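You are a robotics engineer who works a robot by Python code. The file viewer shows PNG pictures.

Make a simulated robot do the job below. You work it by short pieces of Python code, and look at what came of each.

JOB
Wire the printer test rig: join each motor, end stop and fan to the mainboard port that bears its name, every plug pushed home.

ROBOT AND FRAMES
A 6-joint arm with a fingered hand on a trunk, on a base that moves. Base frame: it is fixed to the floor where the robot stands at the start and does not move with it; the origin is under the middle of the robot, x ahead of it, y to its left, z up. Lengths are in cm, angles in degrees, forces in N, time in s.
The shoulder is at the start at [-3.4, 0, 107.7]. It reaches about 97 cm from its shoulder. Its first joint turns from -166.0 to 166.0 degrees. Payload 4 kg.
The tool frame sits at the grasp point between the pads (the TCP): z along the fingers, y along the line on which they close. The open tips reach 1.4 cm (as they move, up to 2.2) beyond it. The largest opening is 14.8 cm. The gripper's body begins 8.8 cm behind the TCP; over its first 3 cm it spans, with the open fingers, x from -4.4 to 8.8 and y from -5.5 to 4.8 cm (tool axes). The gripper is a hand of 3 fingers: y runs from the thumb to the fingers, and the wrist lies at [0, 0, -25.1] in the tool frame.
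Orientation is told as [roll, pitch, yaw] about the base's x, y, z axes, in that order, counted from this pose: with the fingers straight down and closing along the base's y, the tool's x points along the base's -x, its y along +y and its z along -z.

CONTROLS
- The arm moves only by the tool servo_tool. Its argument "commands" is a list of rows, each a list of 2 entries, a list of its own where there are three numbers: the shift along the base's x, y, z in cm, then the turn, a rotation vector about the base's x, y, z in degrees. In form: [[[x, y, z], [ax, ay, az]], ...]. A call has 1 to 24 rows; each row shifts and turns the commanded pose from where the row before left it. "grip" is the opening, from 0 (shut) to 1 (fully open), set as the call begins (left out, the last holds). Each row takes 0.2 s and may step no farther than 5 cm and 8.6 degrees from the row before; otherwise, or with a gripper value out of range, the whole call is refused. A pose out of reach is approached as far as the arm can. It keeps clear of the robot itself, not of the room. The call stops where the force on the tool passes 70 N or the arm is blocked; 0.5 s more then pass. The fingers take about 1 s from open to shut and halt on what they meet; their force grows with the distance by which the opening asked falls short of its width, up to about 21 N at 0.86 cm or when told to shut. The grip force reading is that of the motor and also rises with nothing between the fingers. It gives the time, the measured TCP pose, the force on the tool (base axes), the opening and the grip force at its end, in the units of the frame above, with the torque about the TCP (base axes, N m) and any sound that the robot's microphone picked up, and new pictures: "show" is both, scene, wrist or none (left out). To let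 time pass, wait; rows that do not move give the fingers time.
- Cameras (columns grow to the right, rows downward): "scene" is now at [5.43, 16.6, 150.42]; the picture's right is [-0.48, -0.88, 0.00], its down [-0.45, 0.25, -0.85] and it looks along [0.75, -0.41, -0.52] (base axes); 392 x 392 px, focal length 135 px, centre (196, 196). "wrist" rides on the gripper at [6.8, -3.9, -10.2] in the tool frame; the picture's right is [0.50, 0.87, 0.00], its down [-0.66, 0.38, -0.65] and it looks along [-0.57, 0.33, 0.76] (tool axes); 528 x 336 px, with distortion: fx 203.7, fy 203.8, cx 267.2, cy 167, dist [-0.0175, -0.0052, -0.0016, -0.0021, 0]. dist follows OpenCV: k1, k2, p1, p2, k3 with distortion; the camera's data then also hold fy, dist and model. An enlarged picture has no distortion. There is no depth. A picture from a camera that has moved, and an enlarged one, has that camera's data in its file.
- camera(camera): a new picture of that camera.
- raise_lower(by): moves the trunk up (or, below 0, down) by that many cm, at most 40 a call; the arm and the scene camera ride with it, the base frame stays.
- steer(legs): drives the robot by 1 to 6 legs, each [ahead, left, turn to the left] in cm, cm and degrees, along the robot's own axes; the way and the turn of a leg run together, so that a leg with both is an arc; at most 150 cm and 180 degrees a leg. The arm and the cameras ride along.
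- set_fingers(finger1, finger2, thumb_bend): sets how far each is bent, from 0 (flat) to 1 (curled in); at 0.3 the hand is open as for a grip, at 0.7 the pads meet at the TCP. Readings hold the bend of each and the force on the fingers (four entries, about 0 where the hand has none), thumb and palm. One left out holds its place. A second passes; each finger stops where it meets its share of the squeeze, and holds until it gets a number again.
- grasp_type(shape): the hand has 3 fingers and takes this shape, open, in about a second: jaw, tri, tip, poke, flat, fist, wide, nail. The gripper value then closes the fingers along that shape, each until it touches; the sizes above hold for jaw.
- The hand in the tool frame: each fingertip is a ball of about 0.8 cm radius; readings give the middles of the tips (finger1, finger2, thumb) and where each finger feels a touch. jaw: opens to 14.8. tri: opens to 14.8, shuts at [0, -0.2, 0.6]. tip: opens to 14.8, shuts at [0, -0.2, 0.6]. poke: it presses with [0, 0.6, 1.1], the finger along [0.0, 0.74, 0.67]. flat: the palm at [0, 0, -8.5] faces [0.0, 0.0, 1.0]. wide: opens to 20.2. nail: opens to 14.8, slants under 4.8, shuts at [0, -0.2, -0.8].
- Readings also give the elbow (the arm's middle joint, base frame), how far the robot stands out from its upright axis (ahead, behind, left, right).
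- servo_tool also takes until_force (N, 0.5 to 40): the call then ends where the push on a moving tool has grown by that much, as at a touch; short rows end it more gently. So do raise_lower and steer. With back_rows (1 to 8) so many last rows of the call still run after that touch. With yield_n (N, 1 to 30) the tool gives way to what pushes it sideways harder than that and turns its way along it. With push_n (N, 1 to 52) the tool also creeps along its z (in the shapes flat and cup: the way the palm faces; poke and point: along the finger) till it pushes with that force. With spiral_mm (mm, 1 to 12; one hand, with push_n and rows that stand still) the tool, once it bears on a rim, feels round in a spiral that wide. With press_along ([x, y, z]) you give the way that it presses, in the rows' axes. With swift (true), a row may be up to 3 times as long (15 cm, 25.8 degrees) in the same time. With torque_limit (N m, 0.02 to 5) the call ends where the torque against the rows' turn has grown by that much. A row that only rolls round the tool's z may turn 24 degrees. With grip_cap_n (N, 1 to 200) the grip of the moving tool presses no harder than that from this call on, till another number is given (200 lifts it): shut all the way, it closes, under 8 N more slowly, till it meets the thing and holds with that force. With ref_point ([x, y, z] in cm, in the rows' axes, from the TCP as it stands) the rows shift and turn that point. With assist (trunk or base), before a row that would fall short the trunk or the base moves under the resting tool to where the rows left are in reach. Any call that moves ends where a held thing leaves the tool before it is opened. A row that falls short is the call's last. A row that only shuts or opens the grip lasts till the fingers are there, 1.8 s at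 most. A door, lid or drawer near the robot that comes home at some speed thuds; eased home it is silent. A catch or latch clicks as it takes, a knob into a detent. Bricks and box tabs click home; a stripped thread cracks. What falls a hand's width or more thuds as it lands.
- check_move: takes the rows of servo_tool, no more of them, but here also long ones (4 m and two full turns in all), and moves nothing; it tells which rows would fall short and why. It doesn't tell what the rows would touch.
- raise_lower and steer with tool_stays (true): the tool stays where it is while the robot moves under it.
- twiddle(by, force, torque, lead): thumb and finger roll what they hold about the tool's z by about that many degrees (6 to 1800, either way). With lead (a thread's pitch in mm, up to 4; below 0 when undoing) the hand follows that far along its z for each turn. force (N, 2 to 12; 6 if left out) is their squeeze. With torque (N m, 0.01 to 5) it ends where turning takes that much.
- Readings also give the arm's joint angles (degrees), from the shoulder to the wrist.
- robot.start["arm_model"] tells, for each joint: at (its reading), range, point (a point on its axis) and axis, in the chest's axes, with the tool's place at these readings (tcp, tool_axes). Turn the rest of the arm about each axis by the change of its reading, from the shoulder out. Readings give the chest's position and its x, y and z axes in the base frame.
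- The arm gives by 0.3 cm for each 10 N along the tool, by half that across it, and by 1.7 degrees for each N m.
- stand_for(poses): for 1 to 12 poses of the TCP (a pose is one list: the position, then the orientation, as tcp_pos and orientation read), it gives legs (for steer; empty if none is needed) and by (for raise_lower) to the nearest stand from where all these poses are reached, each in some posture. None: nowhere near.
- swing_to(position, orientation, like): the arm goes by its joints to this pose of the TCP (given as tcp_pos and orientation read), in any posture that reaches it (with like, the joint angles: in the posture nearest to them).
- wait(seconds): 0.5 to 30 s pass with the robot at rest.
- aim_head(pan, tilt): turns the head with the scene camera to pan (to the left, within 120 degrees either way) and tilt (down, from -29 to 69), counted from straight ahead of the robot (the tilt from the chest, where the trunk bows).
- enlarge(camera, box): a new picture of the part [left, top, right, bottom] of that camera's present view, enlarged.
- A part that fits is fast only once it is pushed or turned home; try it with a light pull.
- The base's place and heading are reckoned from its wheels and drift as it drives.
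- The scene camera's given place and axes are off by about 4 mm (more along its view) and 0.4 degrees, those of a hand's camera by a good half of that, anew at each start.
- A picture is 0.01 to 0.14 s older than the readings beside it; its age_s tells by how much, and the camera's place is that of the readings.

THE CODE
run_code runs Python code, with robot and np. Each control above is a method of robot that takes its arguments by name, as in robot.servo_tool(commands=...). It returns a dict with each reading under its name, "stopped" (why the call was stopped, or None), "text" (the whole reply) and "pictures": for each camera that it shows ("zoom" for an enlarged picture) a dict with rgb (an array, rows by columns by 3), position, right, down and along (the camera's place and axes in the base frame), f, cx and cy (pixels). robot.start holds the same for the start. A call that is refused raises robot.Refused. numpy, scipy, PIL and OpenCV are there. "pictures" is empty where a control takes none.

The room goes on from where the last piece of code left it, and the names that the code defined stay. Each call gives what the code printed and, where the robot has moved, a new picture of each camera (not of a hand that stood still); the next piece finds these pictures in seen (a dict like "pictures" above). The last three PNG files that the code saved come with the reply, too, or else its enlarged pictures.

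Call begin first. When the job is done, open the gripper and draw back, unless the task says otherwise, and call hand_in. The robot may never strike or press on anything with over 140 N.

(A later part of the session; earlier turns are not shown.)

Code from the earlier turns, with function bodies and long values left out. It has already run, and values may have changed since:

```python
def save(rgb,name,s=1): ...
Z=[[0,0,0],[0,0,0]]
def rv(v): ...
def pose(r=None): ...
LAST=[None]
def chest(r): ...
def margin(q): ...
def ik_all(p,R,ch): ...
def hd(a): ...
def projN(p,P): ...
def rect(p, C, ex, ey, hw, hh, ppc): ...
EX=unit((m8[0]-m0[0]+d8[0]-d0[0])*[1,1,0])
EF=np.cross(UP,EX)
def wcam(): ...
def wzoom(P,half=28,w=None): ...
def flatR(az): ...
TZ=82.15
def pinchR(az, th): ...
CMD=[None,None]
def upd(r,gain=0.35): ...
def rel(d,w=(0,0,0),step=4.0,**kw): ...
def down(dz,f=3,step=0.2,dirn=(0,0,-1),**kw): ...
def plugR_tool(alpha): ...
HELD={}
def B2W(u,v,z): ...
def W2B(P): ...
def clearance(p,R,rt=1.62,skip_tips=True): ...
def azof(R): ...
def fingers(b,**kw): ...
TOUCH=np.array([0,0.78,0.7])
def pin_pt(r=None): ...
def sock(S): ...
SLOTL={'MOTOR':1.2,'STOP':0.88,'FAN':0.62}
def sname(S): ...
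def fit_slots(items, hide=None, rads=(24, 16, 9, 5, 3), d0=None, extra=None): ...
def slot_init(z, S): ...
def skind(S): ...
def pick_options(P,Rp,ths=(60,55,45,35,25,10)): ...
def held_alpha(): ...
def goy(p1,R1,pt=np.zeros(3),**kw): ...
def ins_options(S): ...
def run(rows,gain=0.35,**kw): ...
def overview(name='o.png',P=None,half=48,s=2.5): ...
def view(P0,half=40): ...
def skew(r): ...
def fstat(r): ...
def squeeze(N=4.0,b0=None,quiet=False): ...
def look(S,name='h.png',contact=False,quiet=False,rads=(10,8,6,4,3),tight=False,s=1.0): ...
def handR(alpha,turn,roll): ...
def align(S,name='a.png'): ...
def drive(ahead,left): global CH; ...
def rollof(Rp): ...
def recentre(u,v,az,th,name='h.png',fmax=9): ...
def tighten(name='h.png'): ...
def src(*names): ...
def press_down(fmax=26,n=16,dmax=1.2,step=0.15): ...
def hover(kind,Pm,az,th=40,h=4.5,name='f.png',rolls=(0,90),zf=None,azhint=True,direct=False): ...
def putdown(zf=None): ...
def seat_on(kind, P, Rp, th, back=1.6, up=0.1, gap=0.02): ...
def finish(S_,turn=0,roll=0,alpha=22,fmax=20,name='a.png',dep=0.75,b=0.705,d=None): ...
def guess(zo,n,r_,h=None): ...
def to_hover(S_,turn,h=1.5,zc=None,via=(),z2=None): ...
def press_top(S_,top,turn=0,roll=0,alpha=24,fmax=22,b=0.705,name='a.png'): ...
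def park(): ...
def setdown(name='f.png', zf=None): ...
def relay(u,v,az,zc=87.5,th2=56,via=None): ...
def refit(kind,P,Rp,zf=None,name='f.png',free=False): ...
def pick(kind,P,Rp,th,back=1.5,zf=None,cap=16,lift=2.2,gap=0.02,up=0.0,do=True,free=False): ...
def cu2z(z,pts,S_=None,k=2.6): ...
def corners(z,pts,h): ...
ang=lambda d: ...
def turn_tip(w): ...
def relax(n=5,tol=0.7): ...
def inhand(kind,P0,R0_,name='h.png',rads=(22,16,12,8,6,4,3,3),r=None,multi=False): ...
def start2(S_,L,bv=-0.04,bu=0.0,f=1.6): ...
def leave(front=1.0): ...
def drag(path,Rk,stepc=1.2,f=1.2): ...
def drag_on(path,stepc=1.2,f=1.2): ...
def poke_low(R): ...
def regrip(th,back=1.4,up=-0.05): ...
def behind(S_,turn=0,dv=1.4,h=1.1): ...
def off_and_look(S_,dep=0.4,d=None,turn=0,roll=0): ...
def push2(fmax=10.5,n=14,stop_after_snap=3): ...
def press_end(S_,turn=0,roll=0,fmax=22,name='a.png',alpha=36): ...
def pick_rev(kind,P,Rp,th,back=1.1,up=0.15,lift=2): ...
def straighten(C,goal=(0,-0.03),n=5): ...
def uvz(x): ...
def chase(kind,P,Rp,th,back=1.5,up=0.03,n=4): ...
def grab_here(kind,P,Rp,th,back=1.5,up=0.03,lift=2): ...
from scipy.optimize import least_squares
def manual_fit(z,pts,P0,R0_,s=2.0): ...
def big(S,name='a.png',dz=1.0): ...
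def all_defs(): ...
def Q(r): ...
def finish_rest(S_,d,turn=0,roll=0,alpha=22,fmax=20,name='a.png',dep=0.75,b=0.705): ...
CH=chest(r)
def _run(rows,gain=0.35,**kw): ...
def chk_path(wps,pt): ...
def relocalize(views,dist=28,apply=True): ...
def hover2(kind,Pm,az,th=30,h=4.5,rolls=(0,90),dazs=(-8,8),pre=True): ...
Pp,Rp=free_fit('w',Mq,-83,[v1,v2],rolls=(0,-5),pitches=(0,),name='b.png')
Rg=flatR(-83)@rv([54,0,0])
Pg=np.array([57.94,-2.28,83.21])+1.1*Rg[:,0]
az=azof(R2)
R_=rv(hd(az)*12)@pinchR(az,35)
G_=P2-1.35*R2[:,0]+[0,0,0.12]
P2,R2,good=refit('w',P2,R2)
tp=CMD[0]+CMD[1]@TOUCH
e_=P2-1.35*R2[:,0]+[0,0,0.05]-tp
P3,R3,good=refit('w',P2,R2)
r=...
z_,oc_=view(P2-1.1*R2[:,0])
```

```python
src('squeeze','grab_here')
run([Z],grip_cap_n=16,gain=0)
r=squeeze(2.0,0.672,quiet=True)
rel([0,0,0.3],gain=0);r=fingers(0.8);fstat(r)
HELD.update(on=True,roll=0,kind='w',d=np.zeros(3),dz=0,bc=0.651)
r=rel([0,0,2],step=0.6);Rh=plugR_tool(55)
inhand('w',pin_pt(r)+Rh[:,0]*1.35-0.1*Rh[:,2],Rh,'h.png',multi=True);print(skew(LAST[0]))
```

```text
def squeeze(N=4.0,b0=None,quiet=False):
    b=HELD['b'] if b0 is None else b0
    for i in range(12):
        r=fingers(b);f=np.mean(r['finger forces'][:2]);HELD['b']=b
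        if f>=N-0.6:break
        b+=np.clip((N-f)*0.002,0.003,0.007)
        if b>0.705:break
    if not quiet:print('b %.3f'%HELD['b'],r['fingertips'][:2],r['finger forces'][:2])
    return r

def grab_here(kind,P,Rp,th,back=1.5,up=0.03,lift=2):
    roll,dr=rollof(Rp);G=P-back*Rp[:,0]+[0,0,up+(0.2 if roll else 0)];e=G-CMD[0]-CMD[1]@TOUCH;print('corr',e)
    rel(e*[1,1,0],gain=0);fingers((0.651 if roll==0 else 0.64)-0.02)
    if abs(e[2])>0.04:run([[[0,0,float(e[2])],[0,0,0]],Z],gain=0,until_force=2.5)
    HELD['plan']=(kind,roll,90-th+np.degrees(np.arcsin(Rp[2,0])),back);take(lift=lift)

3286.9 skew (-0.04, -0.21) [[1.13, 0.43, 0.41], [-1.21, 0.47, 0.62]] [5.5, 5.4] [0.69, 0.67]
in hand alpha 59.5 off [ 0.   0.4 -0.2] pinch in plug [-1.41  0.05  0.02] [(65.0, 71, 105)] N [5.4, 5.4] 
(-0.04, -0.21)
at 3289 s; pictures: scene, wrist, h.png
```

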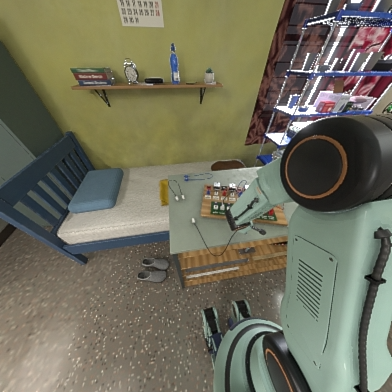

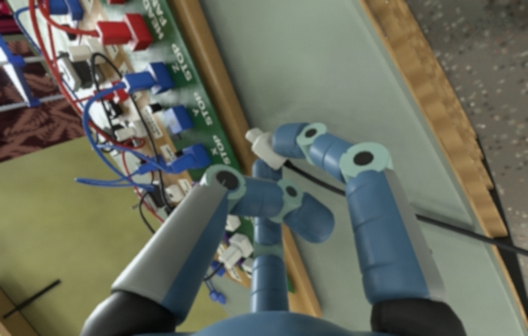

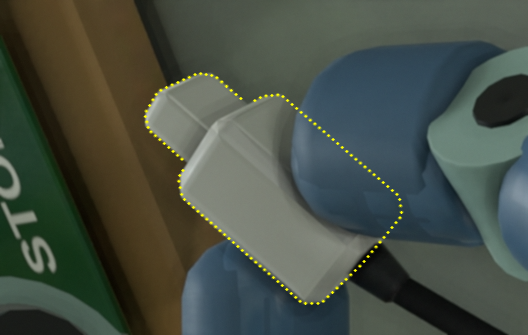

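```python
recentre(-2,-11.6,-85,55,name='b.png',fmax=7)
tighten();tighten()
ins_options(('M',0))
```

```text
[(1.62, -0.4), (1.52, 0.2), (1.3, 0.0), (1.3, 0.1), (1.09, 0.9), (0.85, 2.3), (1.02, 3.4), (0.93, 4.2), (0.58, 3.5)]
in hand alpha 45.4 off [0.  0.4 3. ] pinch in plug [-1.56  0.1  -0.19] [(64.0, 66, 103)] N [5.1, 5.1] 
3302.5 skew (0.15, 0.1) [[1.08, 0.16, 0.45], [-0.99, 0.01, 0.35]] [8.6, 8.7] [0.7, 0.7]
in hand alpha 47.6 off [ 0.  -1.5  2.6] pinch in plug [-1.48  0.09 -0.19] [(63.0, 65, 103)] N [8.7, 8.8] 
3304.5 skew (0.14, 0.07) [[1.15, 0.12, 0.36], [-0.99, -0.02, 0.29]] [9.9, 9.9] [0.7, 0.7]
in hand alpha 48.2 off [ 0.  -2.1  2.5] pinch in plug [-1.51  0.07 -0.19] [(65.0, 67, 105)] N [10.0, 9.9] 
0 (array([  -5.,   23.,  125., -147.,   29.,  163.]), 9) (0.81, 5.61) thumb side [ 0.  -0.7]
180 None (1.05, 5.61) thumb side [-0.   0.7]
at 3305 s; pictures: scene, wrist, b.png, h.png
```

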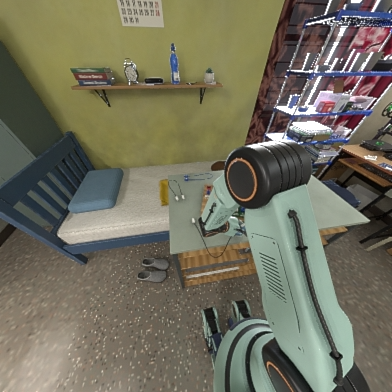

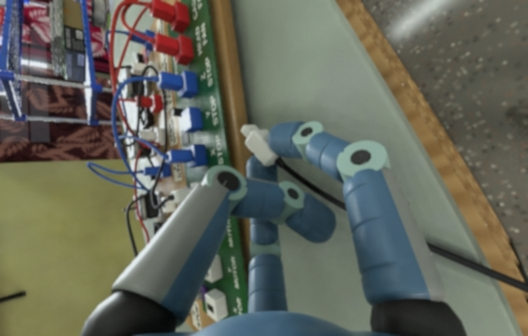

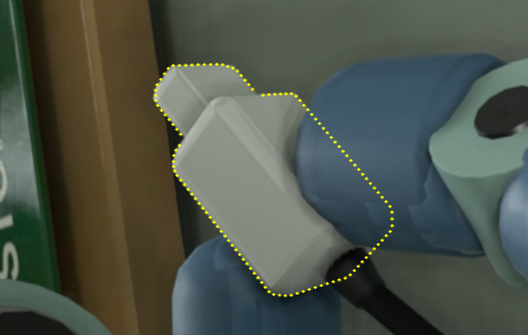

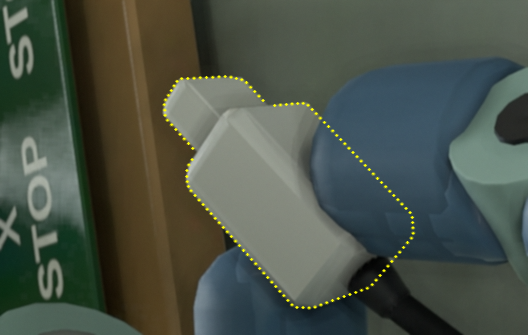

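```python
hdg=np.radians(-9.6);LEFT=np.array([-np.sin(hdg),np.cos(hdg),0]);AHEAD=np.array([np.cos(hdg),np.sin(hdg),0])
def marg_at(shift,p,R):
    c=[q for q in ik_all(p-shift,R,CH) if q[4]>0]
    return None if not c else (int(c[0][3]),int(c[0][4]),int(c[0][5]),int(margin(c[0])))
for lf in (0,-10,-18,-26):
    print('left',lf)
    for S_ in [('M',0),('M',2),('M',5),('D',0),('D',1),('D',3)]:
        print('  ',S_,[marg_at(lf*LEFT,sock(S_)+[0,0,2]-handR(al,0,0)@TOUCH,handR(al,0,0)) for al in (20,35,48)])
save(wcam()['rgb'],'a.png')
```

```text
left 0
   ('M', 0) [(-17, 23, 34, 40), (-97, 13, 115, 28), (-140, 30, 160, 11)]
   ('M', 2) [(-6, 19, 16, 36), (-131, 8, 142, 24), (-160, 29, 172, 0)]
   ('M', 5) [(15, 19, -17, 35), (139, 9, -141, 22), (168, 31, -169, -4)]
   ('D', 0) [(-11, 39, 27, 69), (-46, 18, 62, 58), (-114, 20, 132, 39)]
   ('D', 1) [(-8, 35, 21, 70), (-44, 13, 58, 54), (-130, 18, 144, 27)]
   ('D', 3) [(0, 32, 5, 64), (-17, 6, 23, 49), (-165, 16, 172, -1)]
left -10
   ('M', 0) [(-27, 27, 53, 43), (-83, 21, 110, 32), (-118, 34, 148, 23)]
   ('M', 2) [(-23, 21, 43, 35), (-101, 16, 122, 24), (-136, 33, 160, 11)]
   ('M', 5) [(-4, 16, 12, 29), (-153, 9, 162, 9), (-166, 33, 176, -4)]
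   ('D', 0) [(-17, 42, 40, 66), (-50, 26, 73, 63), (-98, 27, 121, 50)]
   ('D', 1) [(-15, 38, 35, 71), (-54, 20, 74, 56), (-109, 24, 130, 41)]
   ('D', 3) [(-9, 31, 22, 61), (-58, 11, 72, 46), (-137, 21, 152, 19)]
left -18
   ('M', 0) [(-31, 33, 63, 48), (-73, 28, 108, 38), (-104, 38, 140, 31)]
   ('M', 2) [(-30, 26, 58, 38), (-87, 22, 117, 28), (-119, 36, 151, 20)]
   ('M', 5) [(-22, 17, 39, 28), (-120, 15, 139, 17), (-146, 35, 167, 4)]
   ('D', 0) [(-20, 48, 47, 59), (-50, 32, 77, 69), (-87, 32, 114, 57)]
   ('D', 1) [(-19, 42, 44, 69), (-54, 27, 79, 61), (-96, 29, 122, 49)]
   ('D', 3) [(-16, 33, 35, 61), (-63, 17, 83, 47), (-120, 25, 141, 30)]
left -26
   ('M', 0) [(-31, 39, 70, 57), (-66, 35, 105, 47), (-91, 43, 132, 39)]
   ('M', 2) [(-33, 31, 68, 44), (-76, 29, 113, 34), (-104, 40, 143, 28)]
   ('M', 5) [(-33, 21, 59, 30), (-100, 21, 128, 19), (-127, 38, 159, 12)]
   ('D', 0) [(-21, 55, 52, 46), (-47, 40, 77, 64), (-77, 39, 107, 64)]
   ('D', 1) [(-21, 48, 51, 60), (-51, 34, 81, 68), (-85, 35, 115, 56)]
   ('D', 3) [(-21, 36, 46, 65), (-62, 24, 87, 51), (-105, 30, 132, 39)]
at 3305 s; pictures: a.png
```

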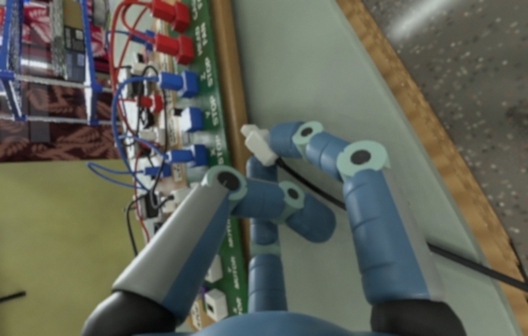

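```python
pin=pin_pt()
for az_,th_,T_ in ((-85,40,[59,0,88]),(-100,0,[62,3,91]),(-170,-10,[66,6,93])):
    R_=pinchR(az_,th_);r=goy(np.array(T_,float)-R_@pin,R_,pin,step=1.5,astep=5)
print(r['joint angles'],r['finger forces'][:2])
def shift_base(left,ahead=0):
    global CH
    r=robot.steer(legs=[[ahead,left,0]],tool_stays=True);CH=chest(r);CMD[0]=None;upd(r);print(r['robot x, y, heading'],r['stopped'],r['tcp_pos'],r['joint angles'],r['finger forces'][:2]);return r
r=shift_base(-22)
ins_options(('M',0))
zo=overview('a.png',np.array([68,8,83.]),40)
```

```text
[6.2, 12.5, 0.0, 111.0, 9.3, 38.0, -32.7] [9.8, 9.9]
[17.71, -4.64, -10.1] None [65.96, 6.21, 93.41] [-22.3, 16.9, 0.0, 104.7, -6.0, 39.2, 6.2] [9.8, 9.8]
0 (array([ -32.,   30.,  112., -103.,   38.,  137.]), 35) (0.81, 5.61) thumb side [ 0.  -0.7]
180 None (1.05, 5.61) thumb side [-0.   0.7]
at 3318 s; pictures: scene, wrist, a.png
```

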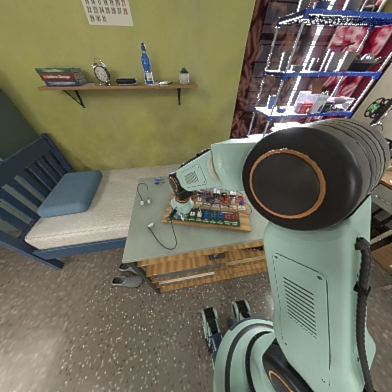

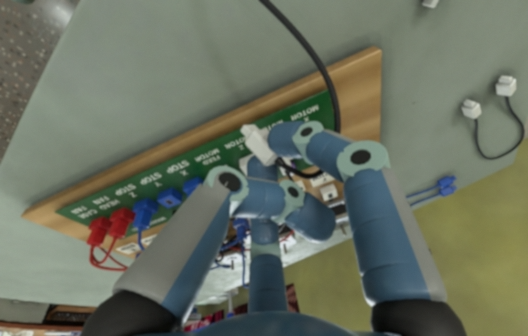

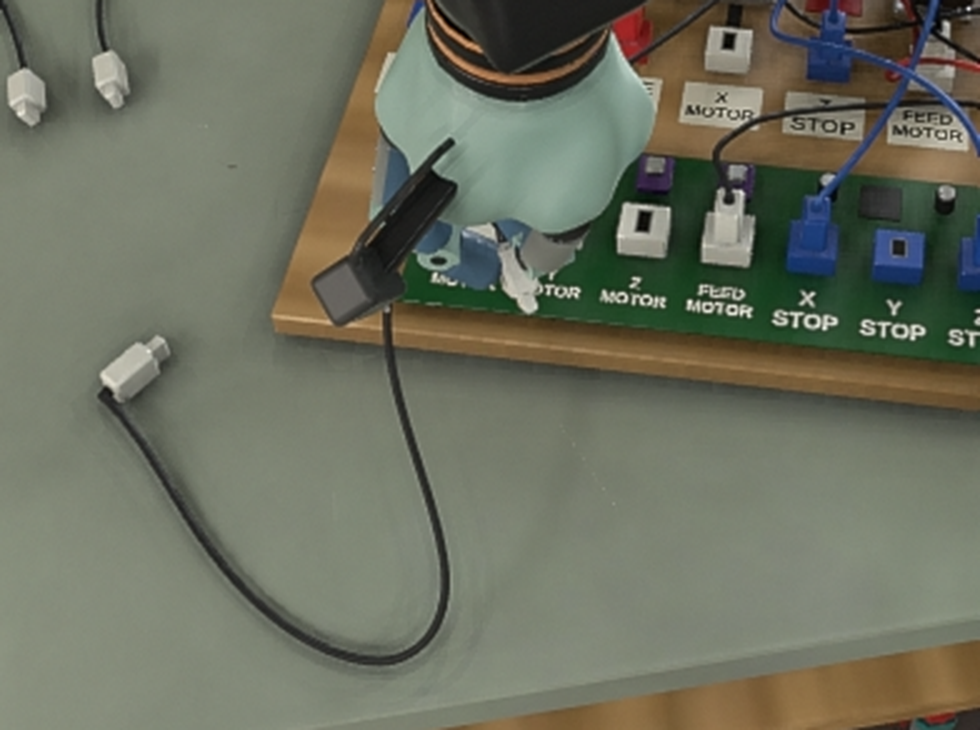

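```python
S=('M',0);print(sname(S))
r=to_hover(S,0,h=1.5,zc=94)
L=align(S)
```

```text
X MOTOR
in hand alpha 48.9 off [-0.  -2.   0.9] pinch in plug [-1.54  0.08 -0.18] [(53.0, 61, 105)] N [9.9, 9.7] 
tip-slot [0.16 0.27 1.54] rot [ 0.1  0.1 -0.2] alpha 48.9 plug (45.0, 51, 83) slots [(35, 36)] init 0.94 shift [-0.11  0.23 -0.1 ]
tip-slot [-0.08 -0.28  0.75] rot [-0.1 -0.  -0.4] alpha 49.1 plug (37.0, 42, 83) slots [(6, 12)] init 0.43 shift [-0.09  0.09 -0.22]
tip-slot [0.04 0.15 0.48] rot [-0.3 -0.  -0.1] alpha 49.2 plug (35.0, 43, 83) slots [(12, 15)] init 0.42 shift [ 0.02  0.1  -0.14]
tip-slot [-0.32 -0.1   0.36] rot [-0.5  0.1 -0.3] alpha 49.5 plug (35.0, 40, 83) slots [(0, 1)] init 0.50 shift [-0.03 -0.05  0.06]
tip-slot [0.11 0.02 0.59] rot [-0.1 -0.4  0.2] alpha 49.6 plug (27.0, 39, 83) slots [(1, 2)] init 0.48 shift [-0.02 -0.04  0.04]
at 3330 s; pictures: scene, wrist, a.png
```

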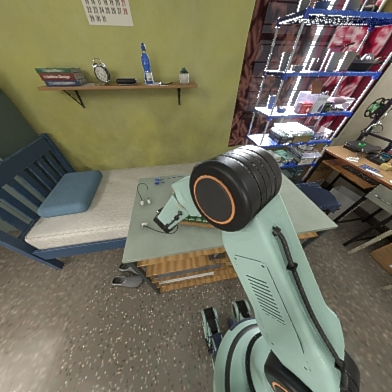

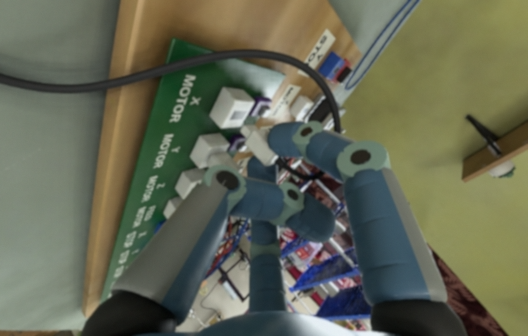

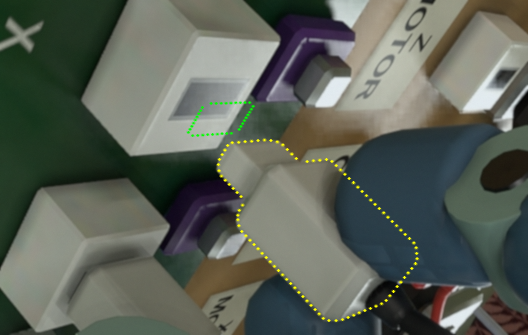

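```python
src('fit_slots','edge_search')
zq=wzoom(sock(S)+[0,0,0.8],26)
im=zq['rgb'].astype(float);save(np.clip((im-60)*255/150,0,255).astype(np.uint8),'a.png',2)
```

```text
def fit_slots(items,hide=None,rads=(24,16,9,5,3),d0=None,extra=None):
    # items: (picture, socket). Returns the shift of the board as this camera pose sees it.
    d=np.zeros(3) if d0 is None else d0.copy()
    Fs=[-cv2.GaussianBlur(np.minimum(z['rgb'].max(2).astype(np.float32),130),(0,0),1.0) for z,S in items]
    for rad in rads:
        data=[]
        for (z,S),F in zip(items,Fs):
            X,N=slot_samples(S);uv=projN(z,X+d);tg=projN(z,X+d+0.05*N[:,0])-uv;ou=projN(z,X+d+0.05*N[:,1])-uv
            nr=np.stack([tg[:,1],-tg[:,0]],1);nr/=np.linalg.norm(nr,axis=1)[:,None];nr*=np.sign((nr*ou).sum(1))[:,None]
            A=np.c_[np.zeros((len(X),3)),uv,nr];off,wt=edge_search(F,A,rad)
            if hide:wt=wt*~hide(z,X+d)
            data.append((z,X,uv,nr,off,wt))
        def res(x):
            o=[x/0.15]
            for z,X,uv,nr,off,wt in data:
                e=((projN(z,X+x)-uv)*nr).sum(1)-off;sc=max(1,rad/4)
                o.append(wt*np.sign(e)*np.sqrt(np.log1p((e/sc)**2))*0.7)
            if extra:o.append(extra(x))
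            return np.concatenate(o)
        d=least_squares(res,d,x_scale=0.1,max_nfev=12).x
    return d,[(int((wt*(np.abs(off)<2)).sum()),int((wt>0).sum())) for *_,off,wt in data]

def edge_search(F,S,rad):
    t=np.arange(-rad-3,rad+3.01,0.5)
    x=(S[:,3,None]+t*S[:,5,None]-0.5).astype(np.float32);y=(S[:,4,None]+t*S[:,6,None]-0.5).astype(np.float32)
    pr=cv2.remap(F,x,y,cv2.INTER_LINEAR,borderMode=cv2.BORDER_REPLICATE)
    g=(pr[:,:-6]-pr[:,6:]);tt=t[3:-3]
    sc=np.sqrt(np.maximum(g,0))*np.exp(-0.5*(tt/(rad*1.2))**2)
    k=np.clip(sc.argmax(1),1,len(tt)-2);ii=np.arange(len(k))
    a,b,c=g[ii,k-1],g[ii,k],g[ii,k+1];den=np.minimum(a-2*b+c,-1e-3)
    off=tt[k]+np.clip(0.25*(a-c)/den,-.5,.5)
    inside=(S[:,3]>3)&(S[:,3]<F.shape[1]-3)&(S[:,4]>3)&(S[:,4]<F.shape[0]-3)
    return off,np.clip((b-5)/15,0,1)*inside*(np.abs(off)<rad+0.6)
at 3330 s; pictures: a.png
```

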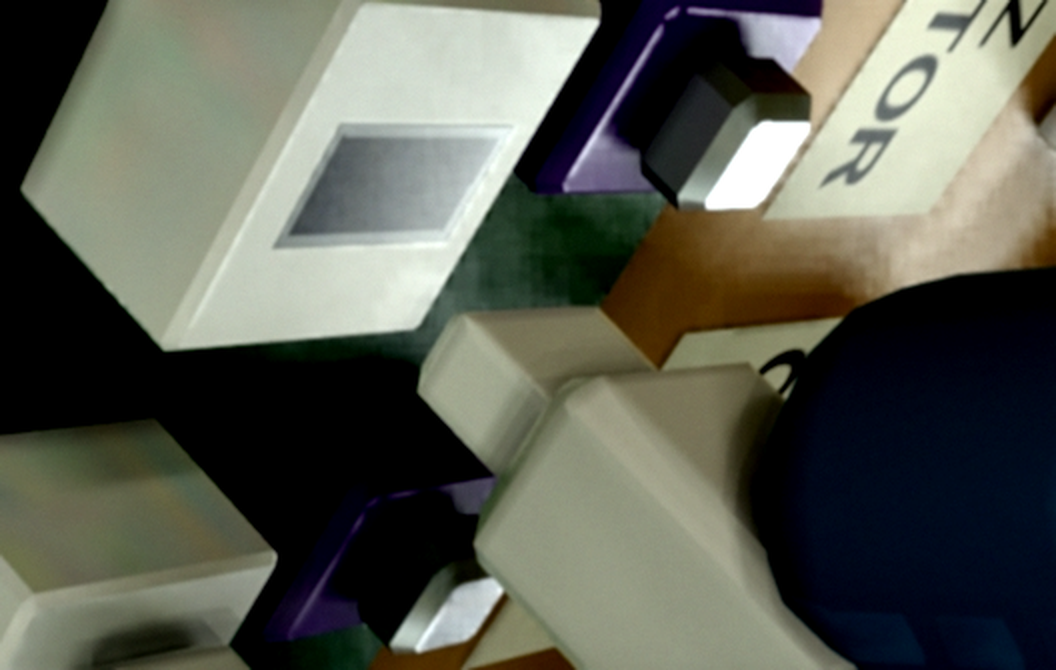

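```python
def slot_manual(z,S,px,s=2.0,sz=0.15):
    L=[v for k,v in SLOTL.items() if k in sname(S)][0];C=sock(S)
    X=np.array([C+a*0.3*EX+b*L/2*EF for a,b in ((-1,-1),(-1,1),(1,1),(1,-1))]);ok=[i for i in range(4) if px[i] is not None]
    U=np.array([px[i] for i in ok])/s
    o=least_squares(lambda x:np.r_[(projN(z,X[ok]+x)-U).ravel()/1.5,x/sz],np.zeros(3));print('slot d',o.x,'res',np.round(o.fun[:-3]*1.5,1));return o.x
dM=slot_manual(zq,S,[(345,137),(500,139),(443,231),(288,234)])
g_=zq['rgb'].max(2);print(g_[95,170],g_[80,235],g_[50,220],g_[140,170])
_fit_slots0=fit_slots;_slot_init0=slot_init
def deglare(z,S):
    if skind(S)!='w':return z
    g=rect(z,sock(S),EX,-EF,0.9,1.0,30).max(2);hi=np.percentile(g,75);lo=np.percentile(g,8)
    if hi<120 or lo<60:return z
    z=dict(z);z['rgb']=np.clip((z['rgb'].astype(float)-lo)*110/max(hi-6-lo,20)+20,0,255).astype(np.uint8);return z
def fit_slots(items,*a,**k): return _fit_slots0([(deglare(z,S),S) for z,S in items],*a,**k)
def slot_init(z,S): return _slot_init0(deglare(z,S),S)
HELD['d']=dM
L=look(S,'h.png',tight=True,s=1.5)
```

```text
slot d [-0.08  0.2  -0.2 ] res [-0.3  0.2 -1.3 -0.2  0.5 -0.6  1.3  0.7]
121 171 191 190
tip-slot [0.26 0.17 0.87] rot [-0.3 -0.5  0.3] alpha 49.7 plug (34.0, 47, 83) slots [(26, 36)] init 0.76 shift [-0.09  0.16 -0.24]
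at 3331 s; pictures: scene, wrist, h.png
```

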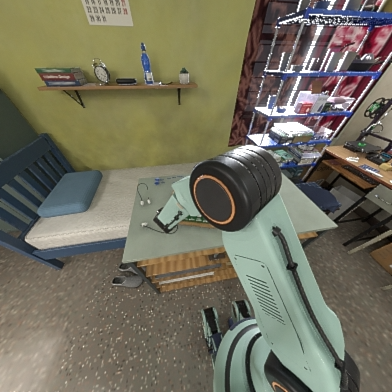

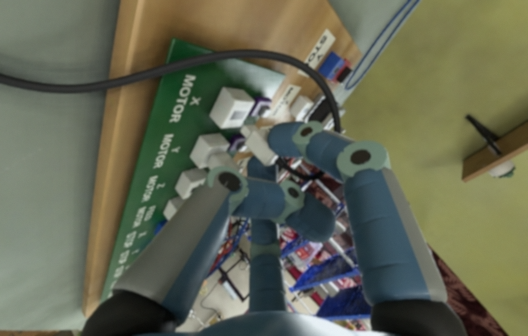

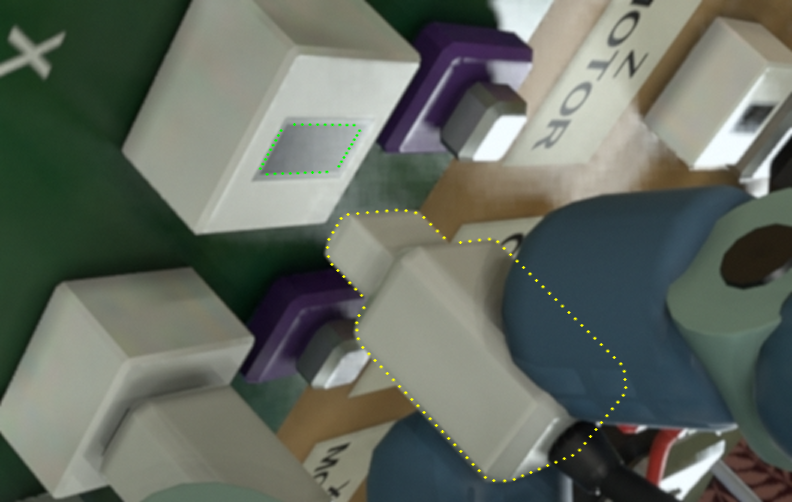

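```python
L=align(S,'h.png')
z=start2(S,L,bv=0.0)
def big(S,name='a.png',dz=0.9):
    zq=wzoom(sock(S)+[0,0,dz],26);im=zq['rgb'].astype(float)
    if skind(S)=='w': lo,hi=np.percentile(im,[30,99]);im=(im-lo*0.8)*250/(hi-lo*0.8)
    else: im=(im/ np.percentile(im,90))**0.8*235
    save(np.clip(im,0,255).astype(np.uint8),name,2.0);return zq
zq=big(S)
```

```text
tip-slot [0.26 0.17 0.87] rot [-0.3 -0.5  0.4] alpha 49.7 plug (35.0, 47, 83) slots [(26, 35)] init 0.76 shift [-0.09  0.15 -0.25]
tip-slot [-0.06 -0.07  0.58] rot [ 0.6  0.2 -0.2] alpha 49.5 plug (38.0, 46, 83) slots [(19, 22)] init 0.54 shift [-0.08  0.04 -0.08]
push [(88.29, 1.0), (88.31, 2.0)] F uv [-1.   0.2] skew (0.14, 0.07) [10.2, 9.3]
beyond rim by -0.02
at 3337 s; pictures: scene, wrist, h.png, a.png
```

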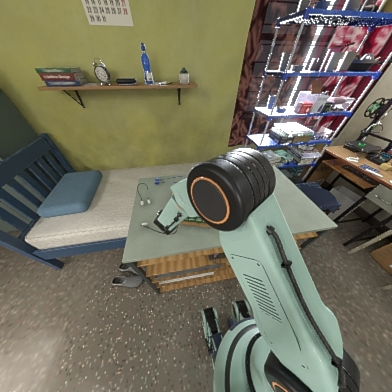

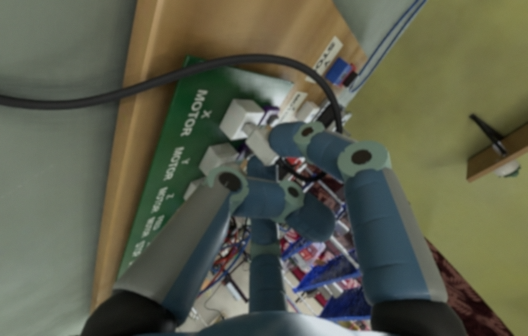

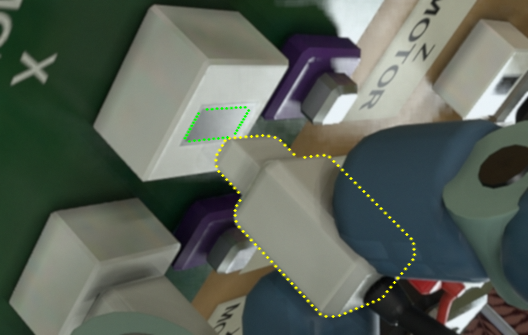

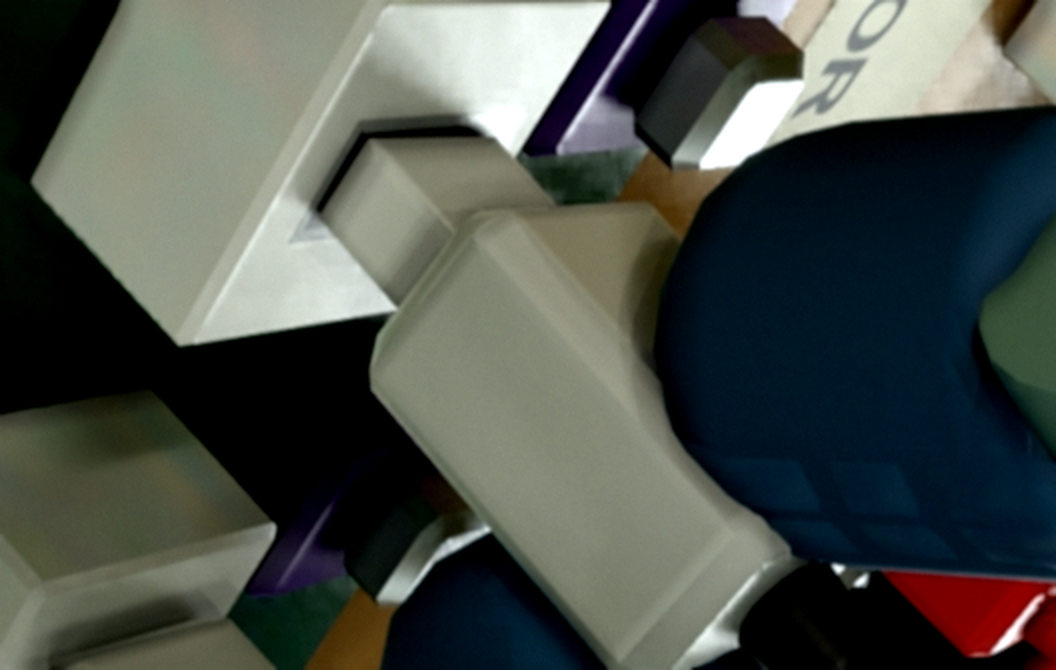

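```python
sn=push2(5.5,6,2);zq=big(S)
```

```text
push [(88.26, 2.3, -0.3), (88.17, 2.8, 0.1), (88.22, 4.4, -0.4), (88.19, 5.1, -0.1), (88.09, 6.7, -0.4)] F uv [-0.1 -0.4] skew (0.2, 0.09) [10.8, 10.4] no snap
at 3342 s; pictures: scene, wrist, a.png
```

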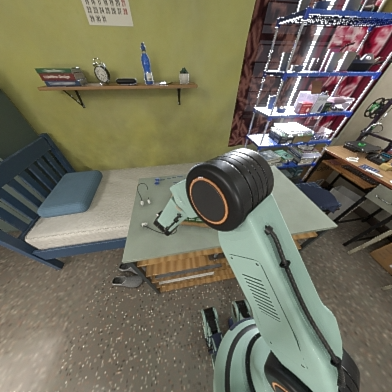

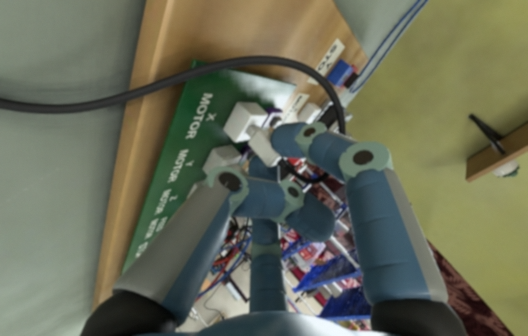

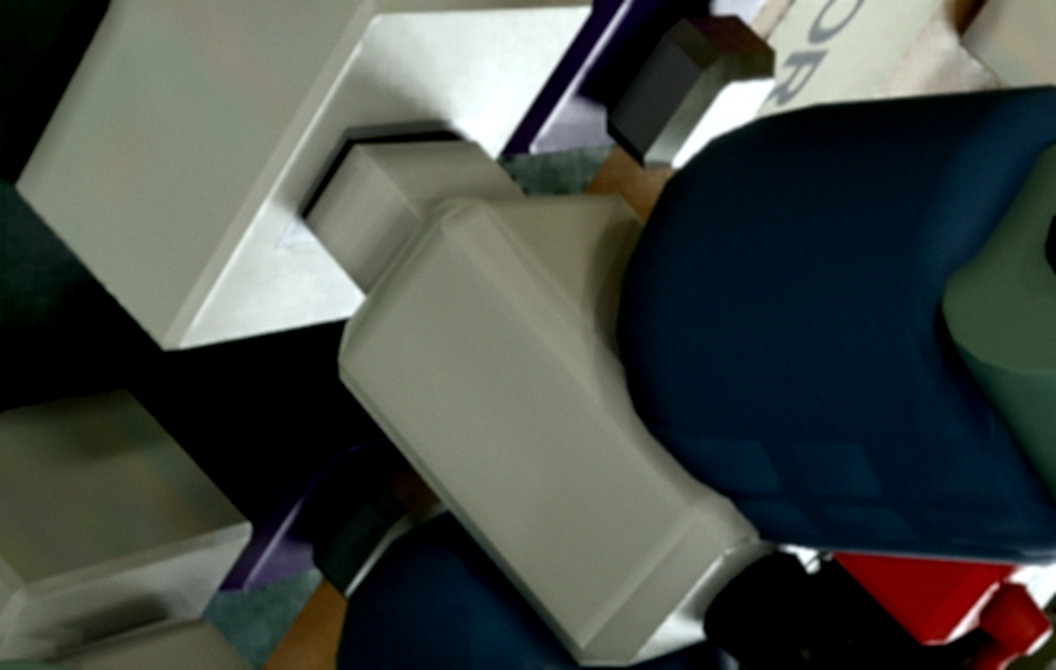

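```python
sn=push2(10.3,12,2);zq=big(S)
```

```text
[ heard: snap ]
push [(88.07, 7.6, -0.7), (87.82, 7.4, -0.8), (87.82, 7.8, -0.3), (87.69, 9.1, -1.2), (87.69, 10.0, -0.7), (87.64, 9.8, -0.8), (87.55, 10.2, -0.7), (87.3, 7.1, -0.3)] F uv [ 0.6 -0.3] skew (-0.01, 0.04) [10.9, 10.6] snap
at 3350 s; pictures: scene, wrist, a.png
```

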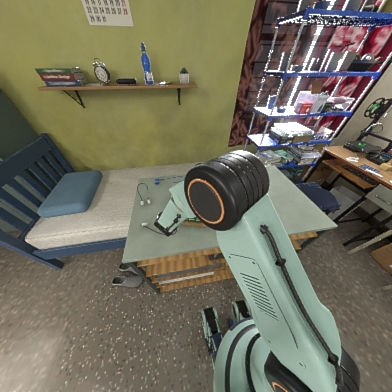

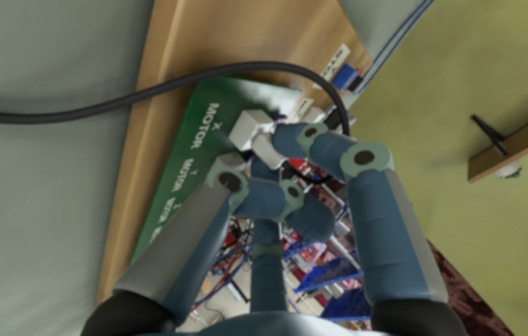

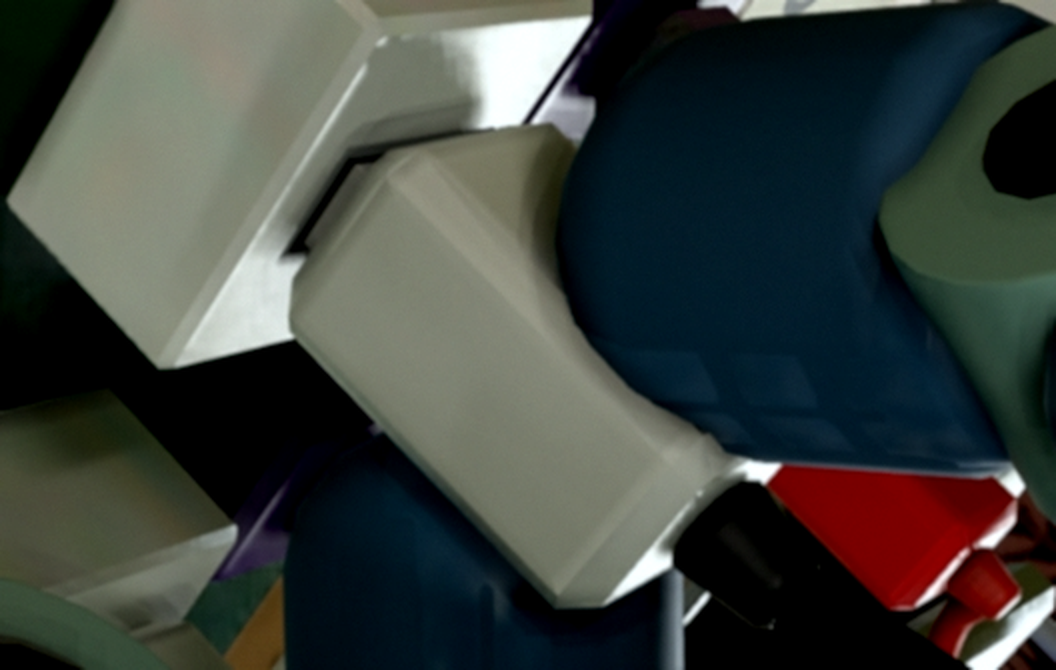

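```python
push2(9.5,3,5)
finish(S,alpha=22,fmax=18,d=np.array([-0.08,0.15,0]))
```

```text
push [(87.3, 6.8, -0.5), (87.32, 8.6, -0.2), (87.3, 9.5, -1.0)] F uv [-0.4 -1. ] skew (0.17, 0.1) [11.5, 11.1] no snap
hand-based minus vision-based top [-0.03  0.04]
[[0.81, 0.42, 0.65], [-0.77, 0.42, 0.54]] [0.0, 0.1]
touch True PC-top [-0.01 -0.06  0.72] [-0.3, 0.2, 0.0] [[0.78, 0.41, 0.63], [-0.69, 0.35, 0.55]] [0.1, 0.0]
[(0.04, 3.2), (0.05, 6.0), (0.03, 8.9), (0.0, 12.9), (0.39, 13.1), (0.27, 17.5), (0.32, 17.6), (0.24, 22.0)] Fuv [-3.6 -3.1] [[0.79, 0.44, 0.69], [-0.81, 0.52, 0.67]] [12.1, 8.7]
[-0.1  -0.1   0.48]
at 3386 s; pictures: scene, wrist, b.png, a.png
```

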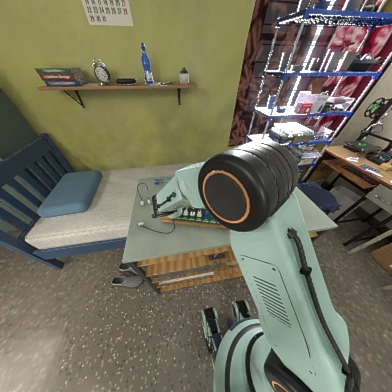

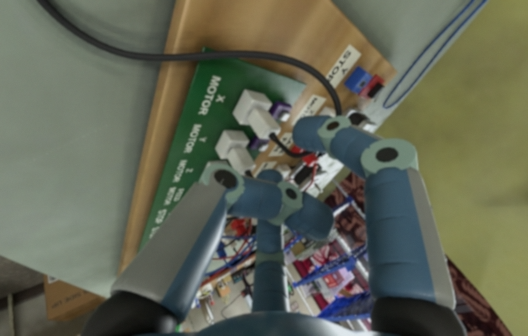

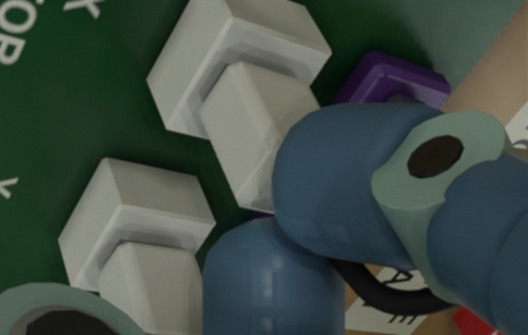

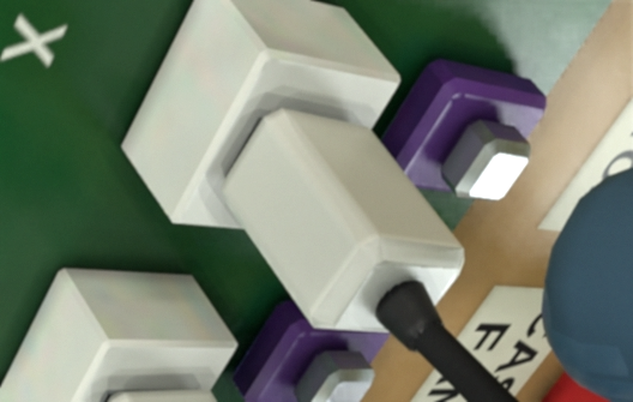

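```python
leave()
zo=overview('a.png',np.array([76,10,83.]),42)
```

```text
at 3397 s; pictures: scene, wrist, b.png, a.png
```

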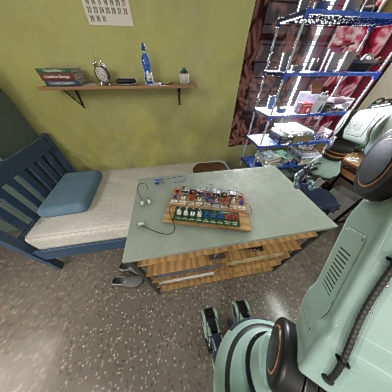

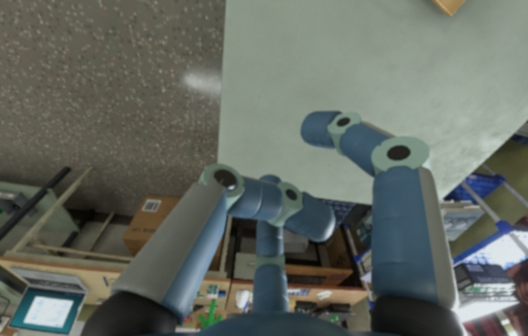

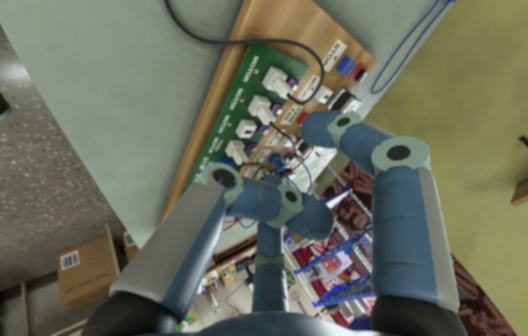

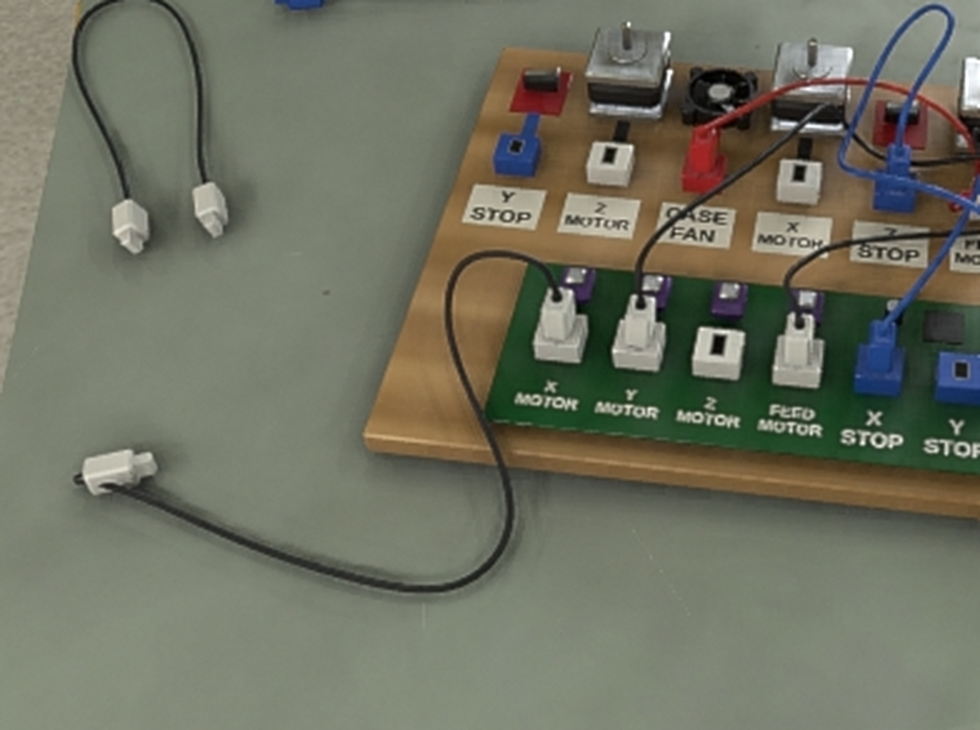

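```python
Pm,az=guess(zo,(157,463),(86,474))
goy(np.array([60,0,104.]),pinchR(-90,5),step=3.5)
Pp,Rp=hover2('w',Pm,az,th=25)
pick_options(Pp,Rp)
```

```text
guess [76.43 27.71 82.85] [-35.78  -8.54  82.85] -99
Traceback (most recent call last):
  File "code378", line 3, in <module>
    Pp,Rp=hover2('w',Pm,az,th=25)
          ~~~~~~^^^^^^^^^^^^^^^^^
  File "code359", line 7, in hover2
    if pre: goy(p+[0,0,6],R,TOUCH,step=3)
            ~~~^^^^^^^^^^^^^^^^^^^^^^^^^^
  File "code53", line 19, in goy
    if not v['ok']:raise RuntimeError(str(v))
                   ^^^^^^^^^^^^^^^^^^^^^^^^^^
RuntimeError: {'ok': False, 'why': 'reach', 'at': array([72.66, 25.63, 95.7 ])}
at 3403 s; pictures: scene, wrist
```

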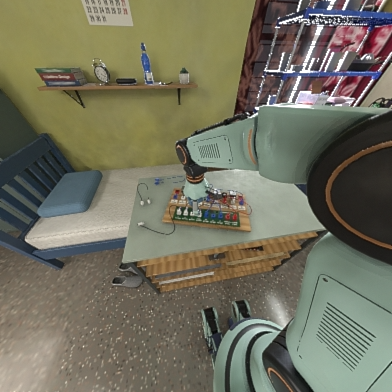

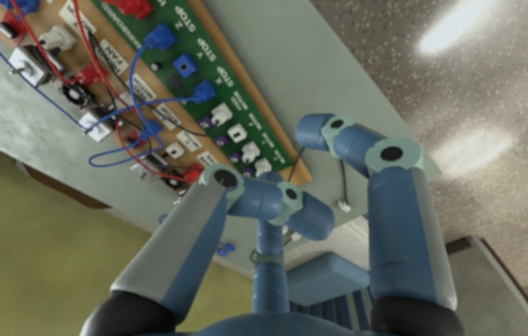

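```python
r=drive(0,20)
Pp,Rp=hover2('w',Pm,az,th=25)
pick_options(Pp,Rp)
```

```text
[21.14, 15.63, -10.0] None [46.7, 30.6, 34.8, 26.0]
plug mid [75.99 27.56 83.06] az -95.1 pitch 0.2 roll -0.4 [(47.0, 50, 55)]
mid [75.99 27.56 83.04] [-35.44  -8.85  83.04] az -95.3 (0, np.float64(-0.44809263175389447)) [(47.0, 51, 55)]
60 (array([-39.,  69.,  43., -52., 102., -45.]), 13) (11.67, 0.33)
55 (array([-38.,  65.,  48., -49.,  97., -44.]), 18) (11.68, 0.53)
45 (array([-36.,  58.,  57., -43.,  88., -44.]), 27) (11.69, 0.9)
35 (array([-34.,  52.,  64., -36.,  78., -45.]), 37) (11.69, 1.23)
25 (array([-31.,  47.,  70., -30.,  69., -49.]), 46) (11.17, 1.53)
10 (array([-26.,  41.,  78., -16.,  57., -60.]), 58) (9.79, 1.89)
at 3411 s; pictures: scene, wrist, f.png
```

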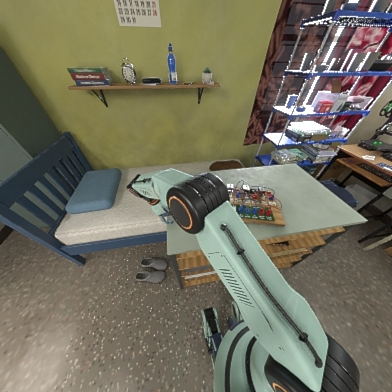

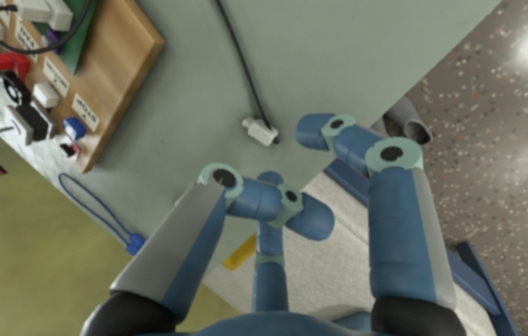

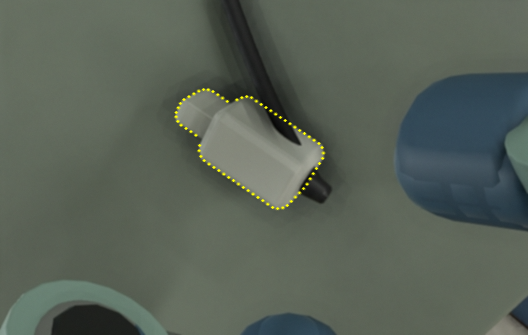

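```python
P2,R2=pick('w',Pp,Rp,20,back=0.9,up=0.15,lift=2)
print(W2B(np.array([79,23,83.])))
```

```text
touch in plug [-0.84  0.05  0.29] z 83.34 [[1.79, 1.08, 0.54], [-1.82, 0.98, 0.66]]
refit [-35.56  -8.93  83.07] az -95.4 (55.0, 56, 77)
touch in plug [-0.72  0.06  0.18]
b 0.670 [[1.25, 0.28, 0.51], [-1.1, 0.33, 0.52]] [5.9, 6.1]
in hand alpha 74.0 off [-0.  -1.9 -0.7] pinch in plug [-0.99  0.04  0.21] [(49.0, 64, 108)] N [6.1, 6.0] 
skew (-0.05, -0.01)
[-32.82  -4.07  83.  ]
at 3426 s; pictures: scene, wrist, f.png, h.png
```

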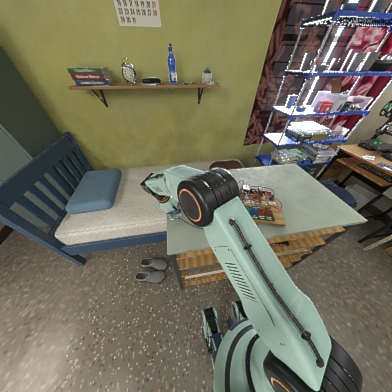

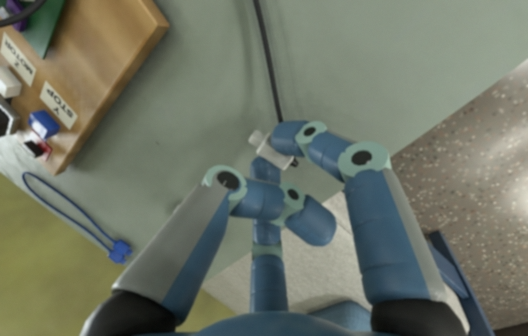

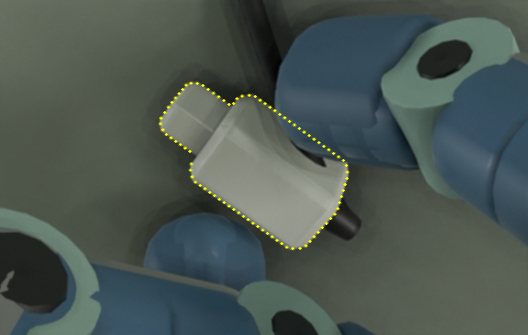

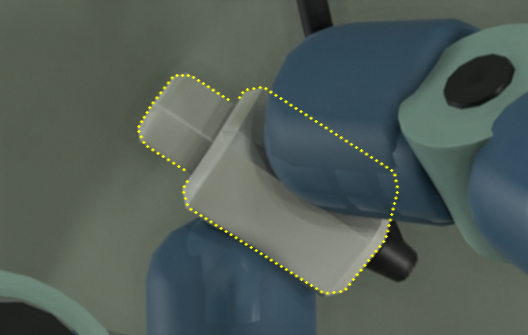

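```python
pin=pin_pt();th_=90-held_alpha();R_=pinchR(-22,th_)
goy(B2W(-33.5,-4.5,85.5)-R_@pin,R_,pin,step=1.5,astep=5)
save(wcam()['rgb'],'b.png',1.3)
c,a2=setdown();rel([0,0,2],step=1)
Pp,Rp=hover2('w',np.r_[c[:2],TZ+0.8],a2,th=30,h=4,pre=False)
pick_options(Pp,Rp)
```

```text
plug mid [78.79 23.75 83.12] az -26.9 pitch 1.1 roll -1.7 [(54.0, 56, 56)]
mid [78.79 23.76 83.12] [-33.39  -4.6   83.12] az -26.9 (0, np.float64(-1.6813173425082937)) [(54.0, 55, 55)]
60 (array([ -33.,   39.,  114., -120.,   54.,  -22.]), 33) (5.76, 0.41)
55 (array([ -32.,   37.,  113., -116.,   47.,  -27.]), 34) (5.72, 0.6)
45 (array([ -29.,   34.,  109., -103.,   36.,  -42.]), 38) (5.67, 0.97)
35 (array([-27.,  33., 104., -79.,  28., -67.]), 43) (5.64, 1.31)
25 (array([ -24.,   33.,   98.,  -47.,   28., -101.]), 49) (5.65, 1.61)
10 (array([ -20.,   37.,   85.,  -14.,   41., -134.]), 38) (5.71, 1.96)
at 3442 s; pictures: scene, wrist, b.png, f.png
```

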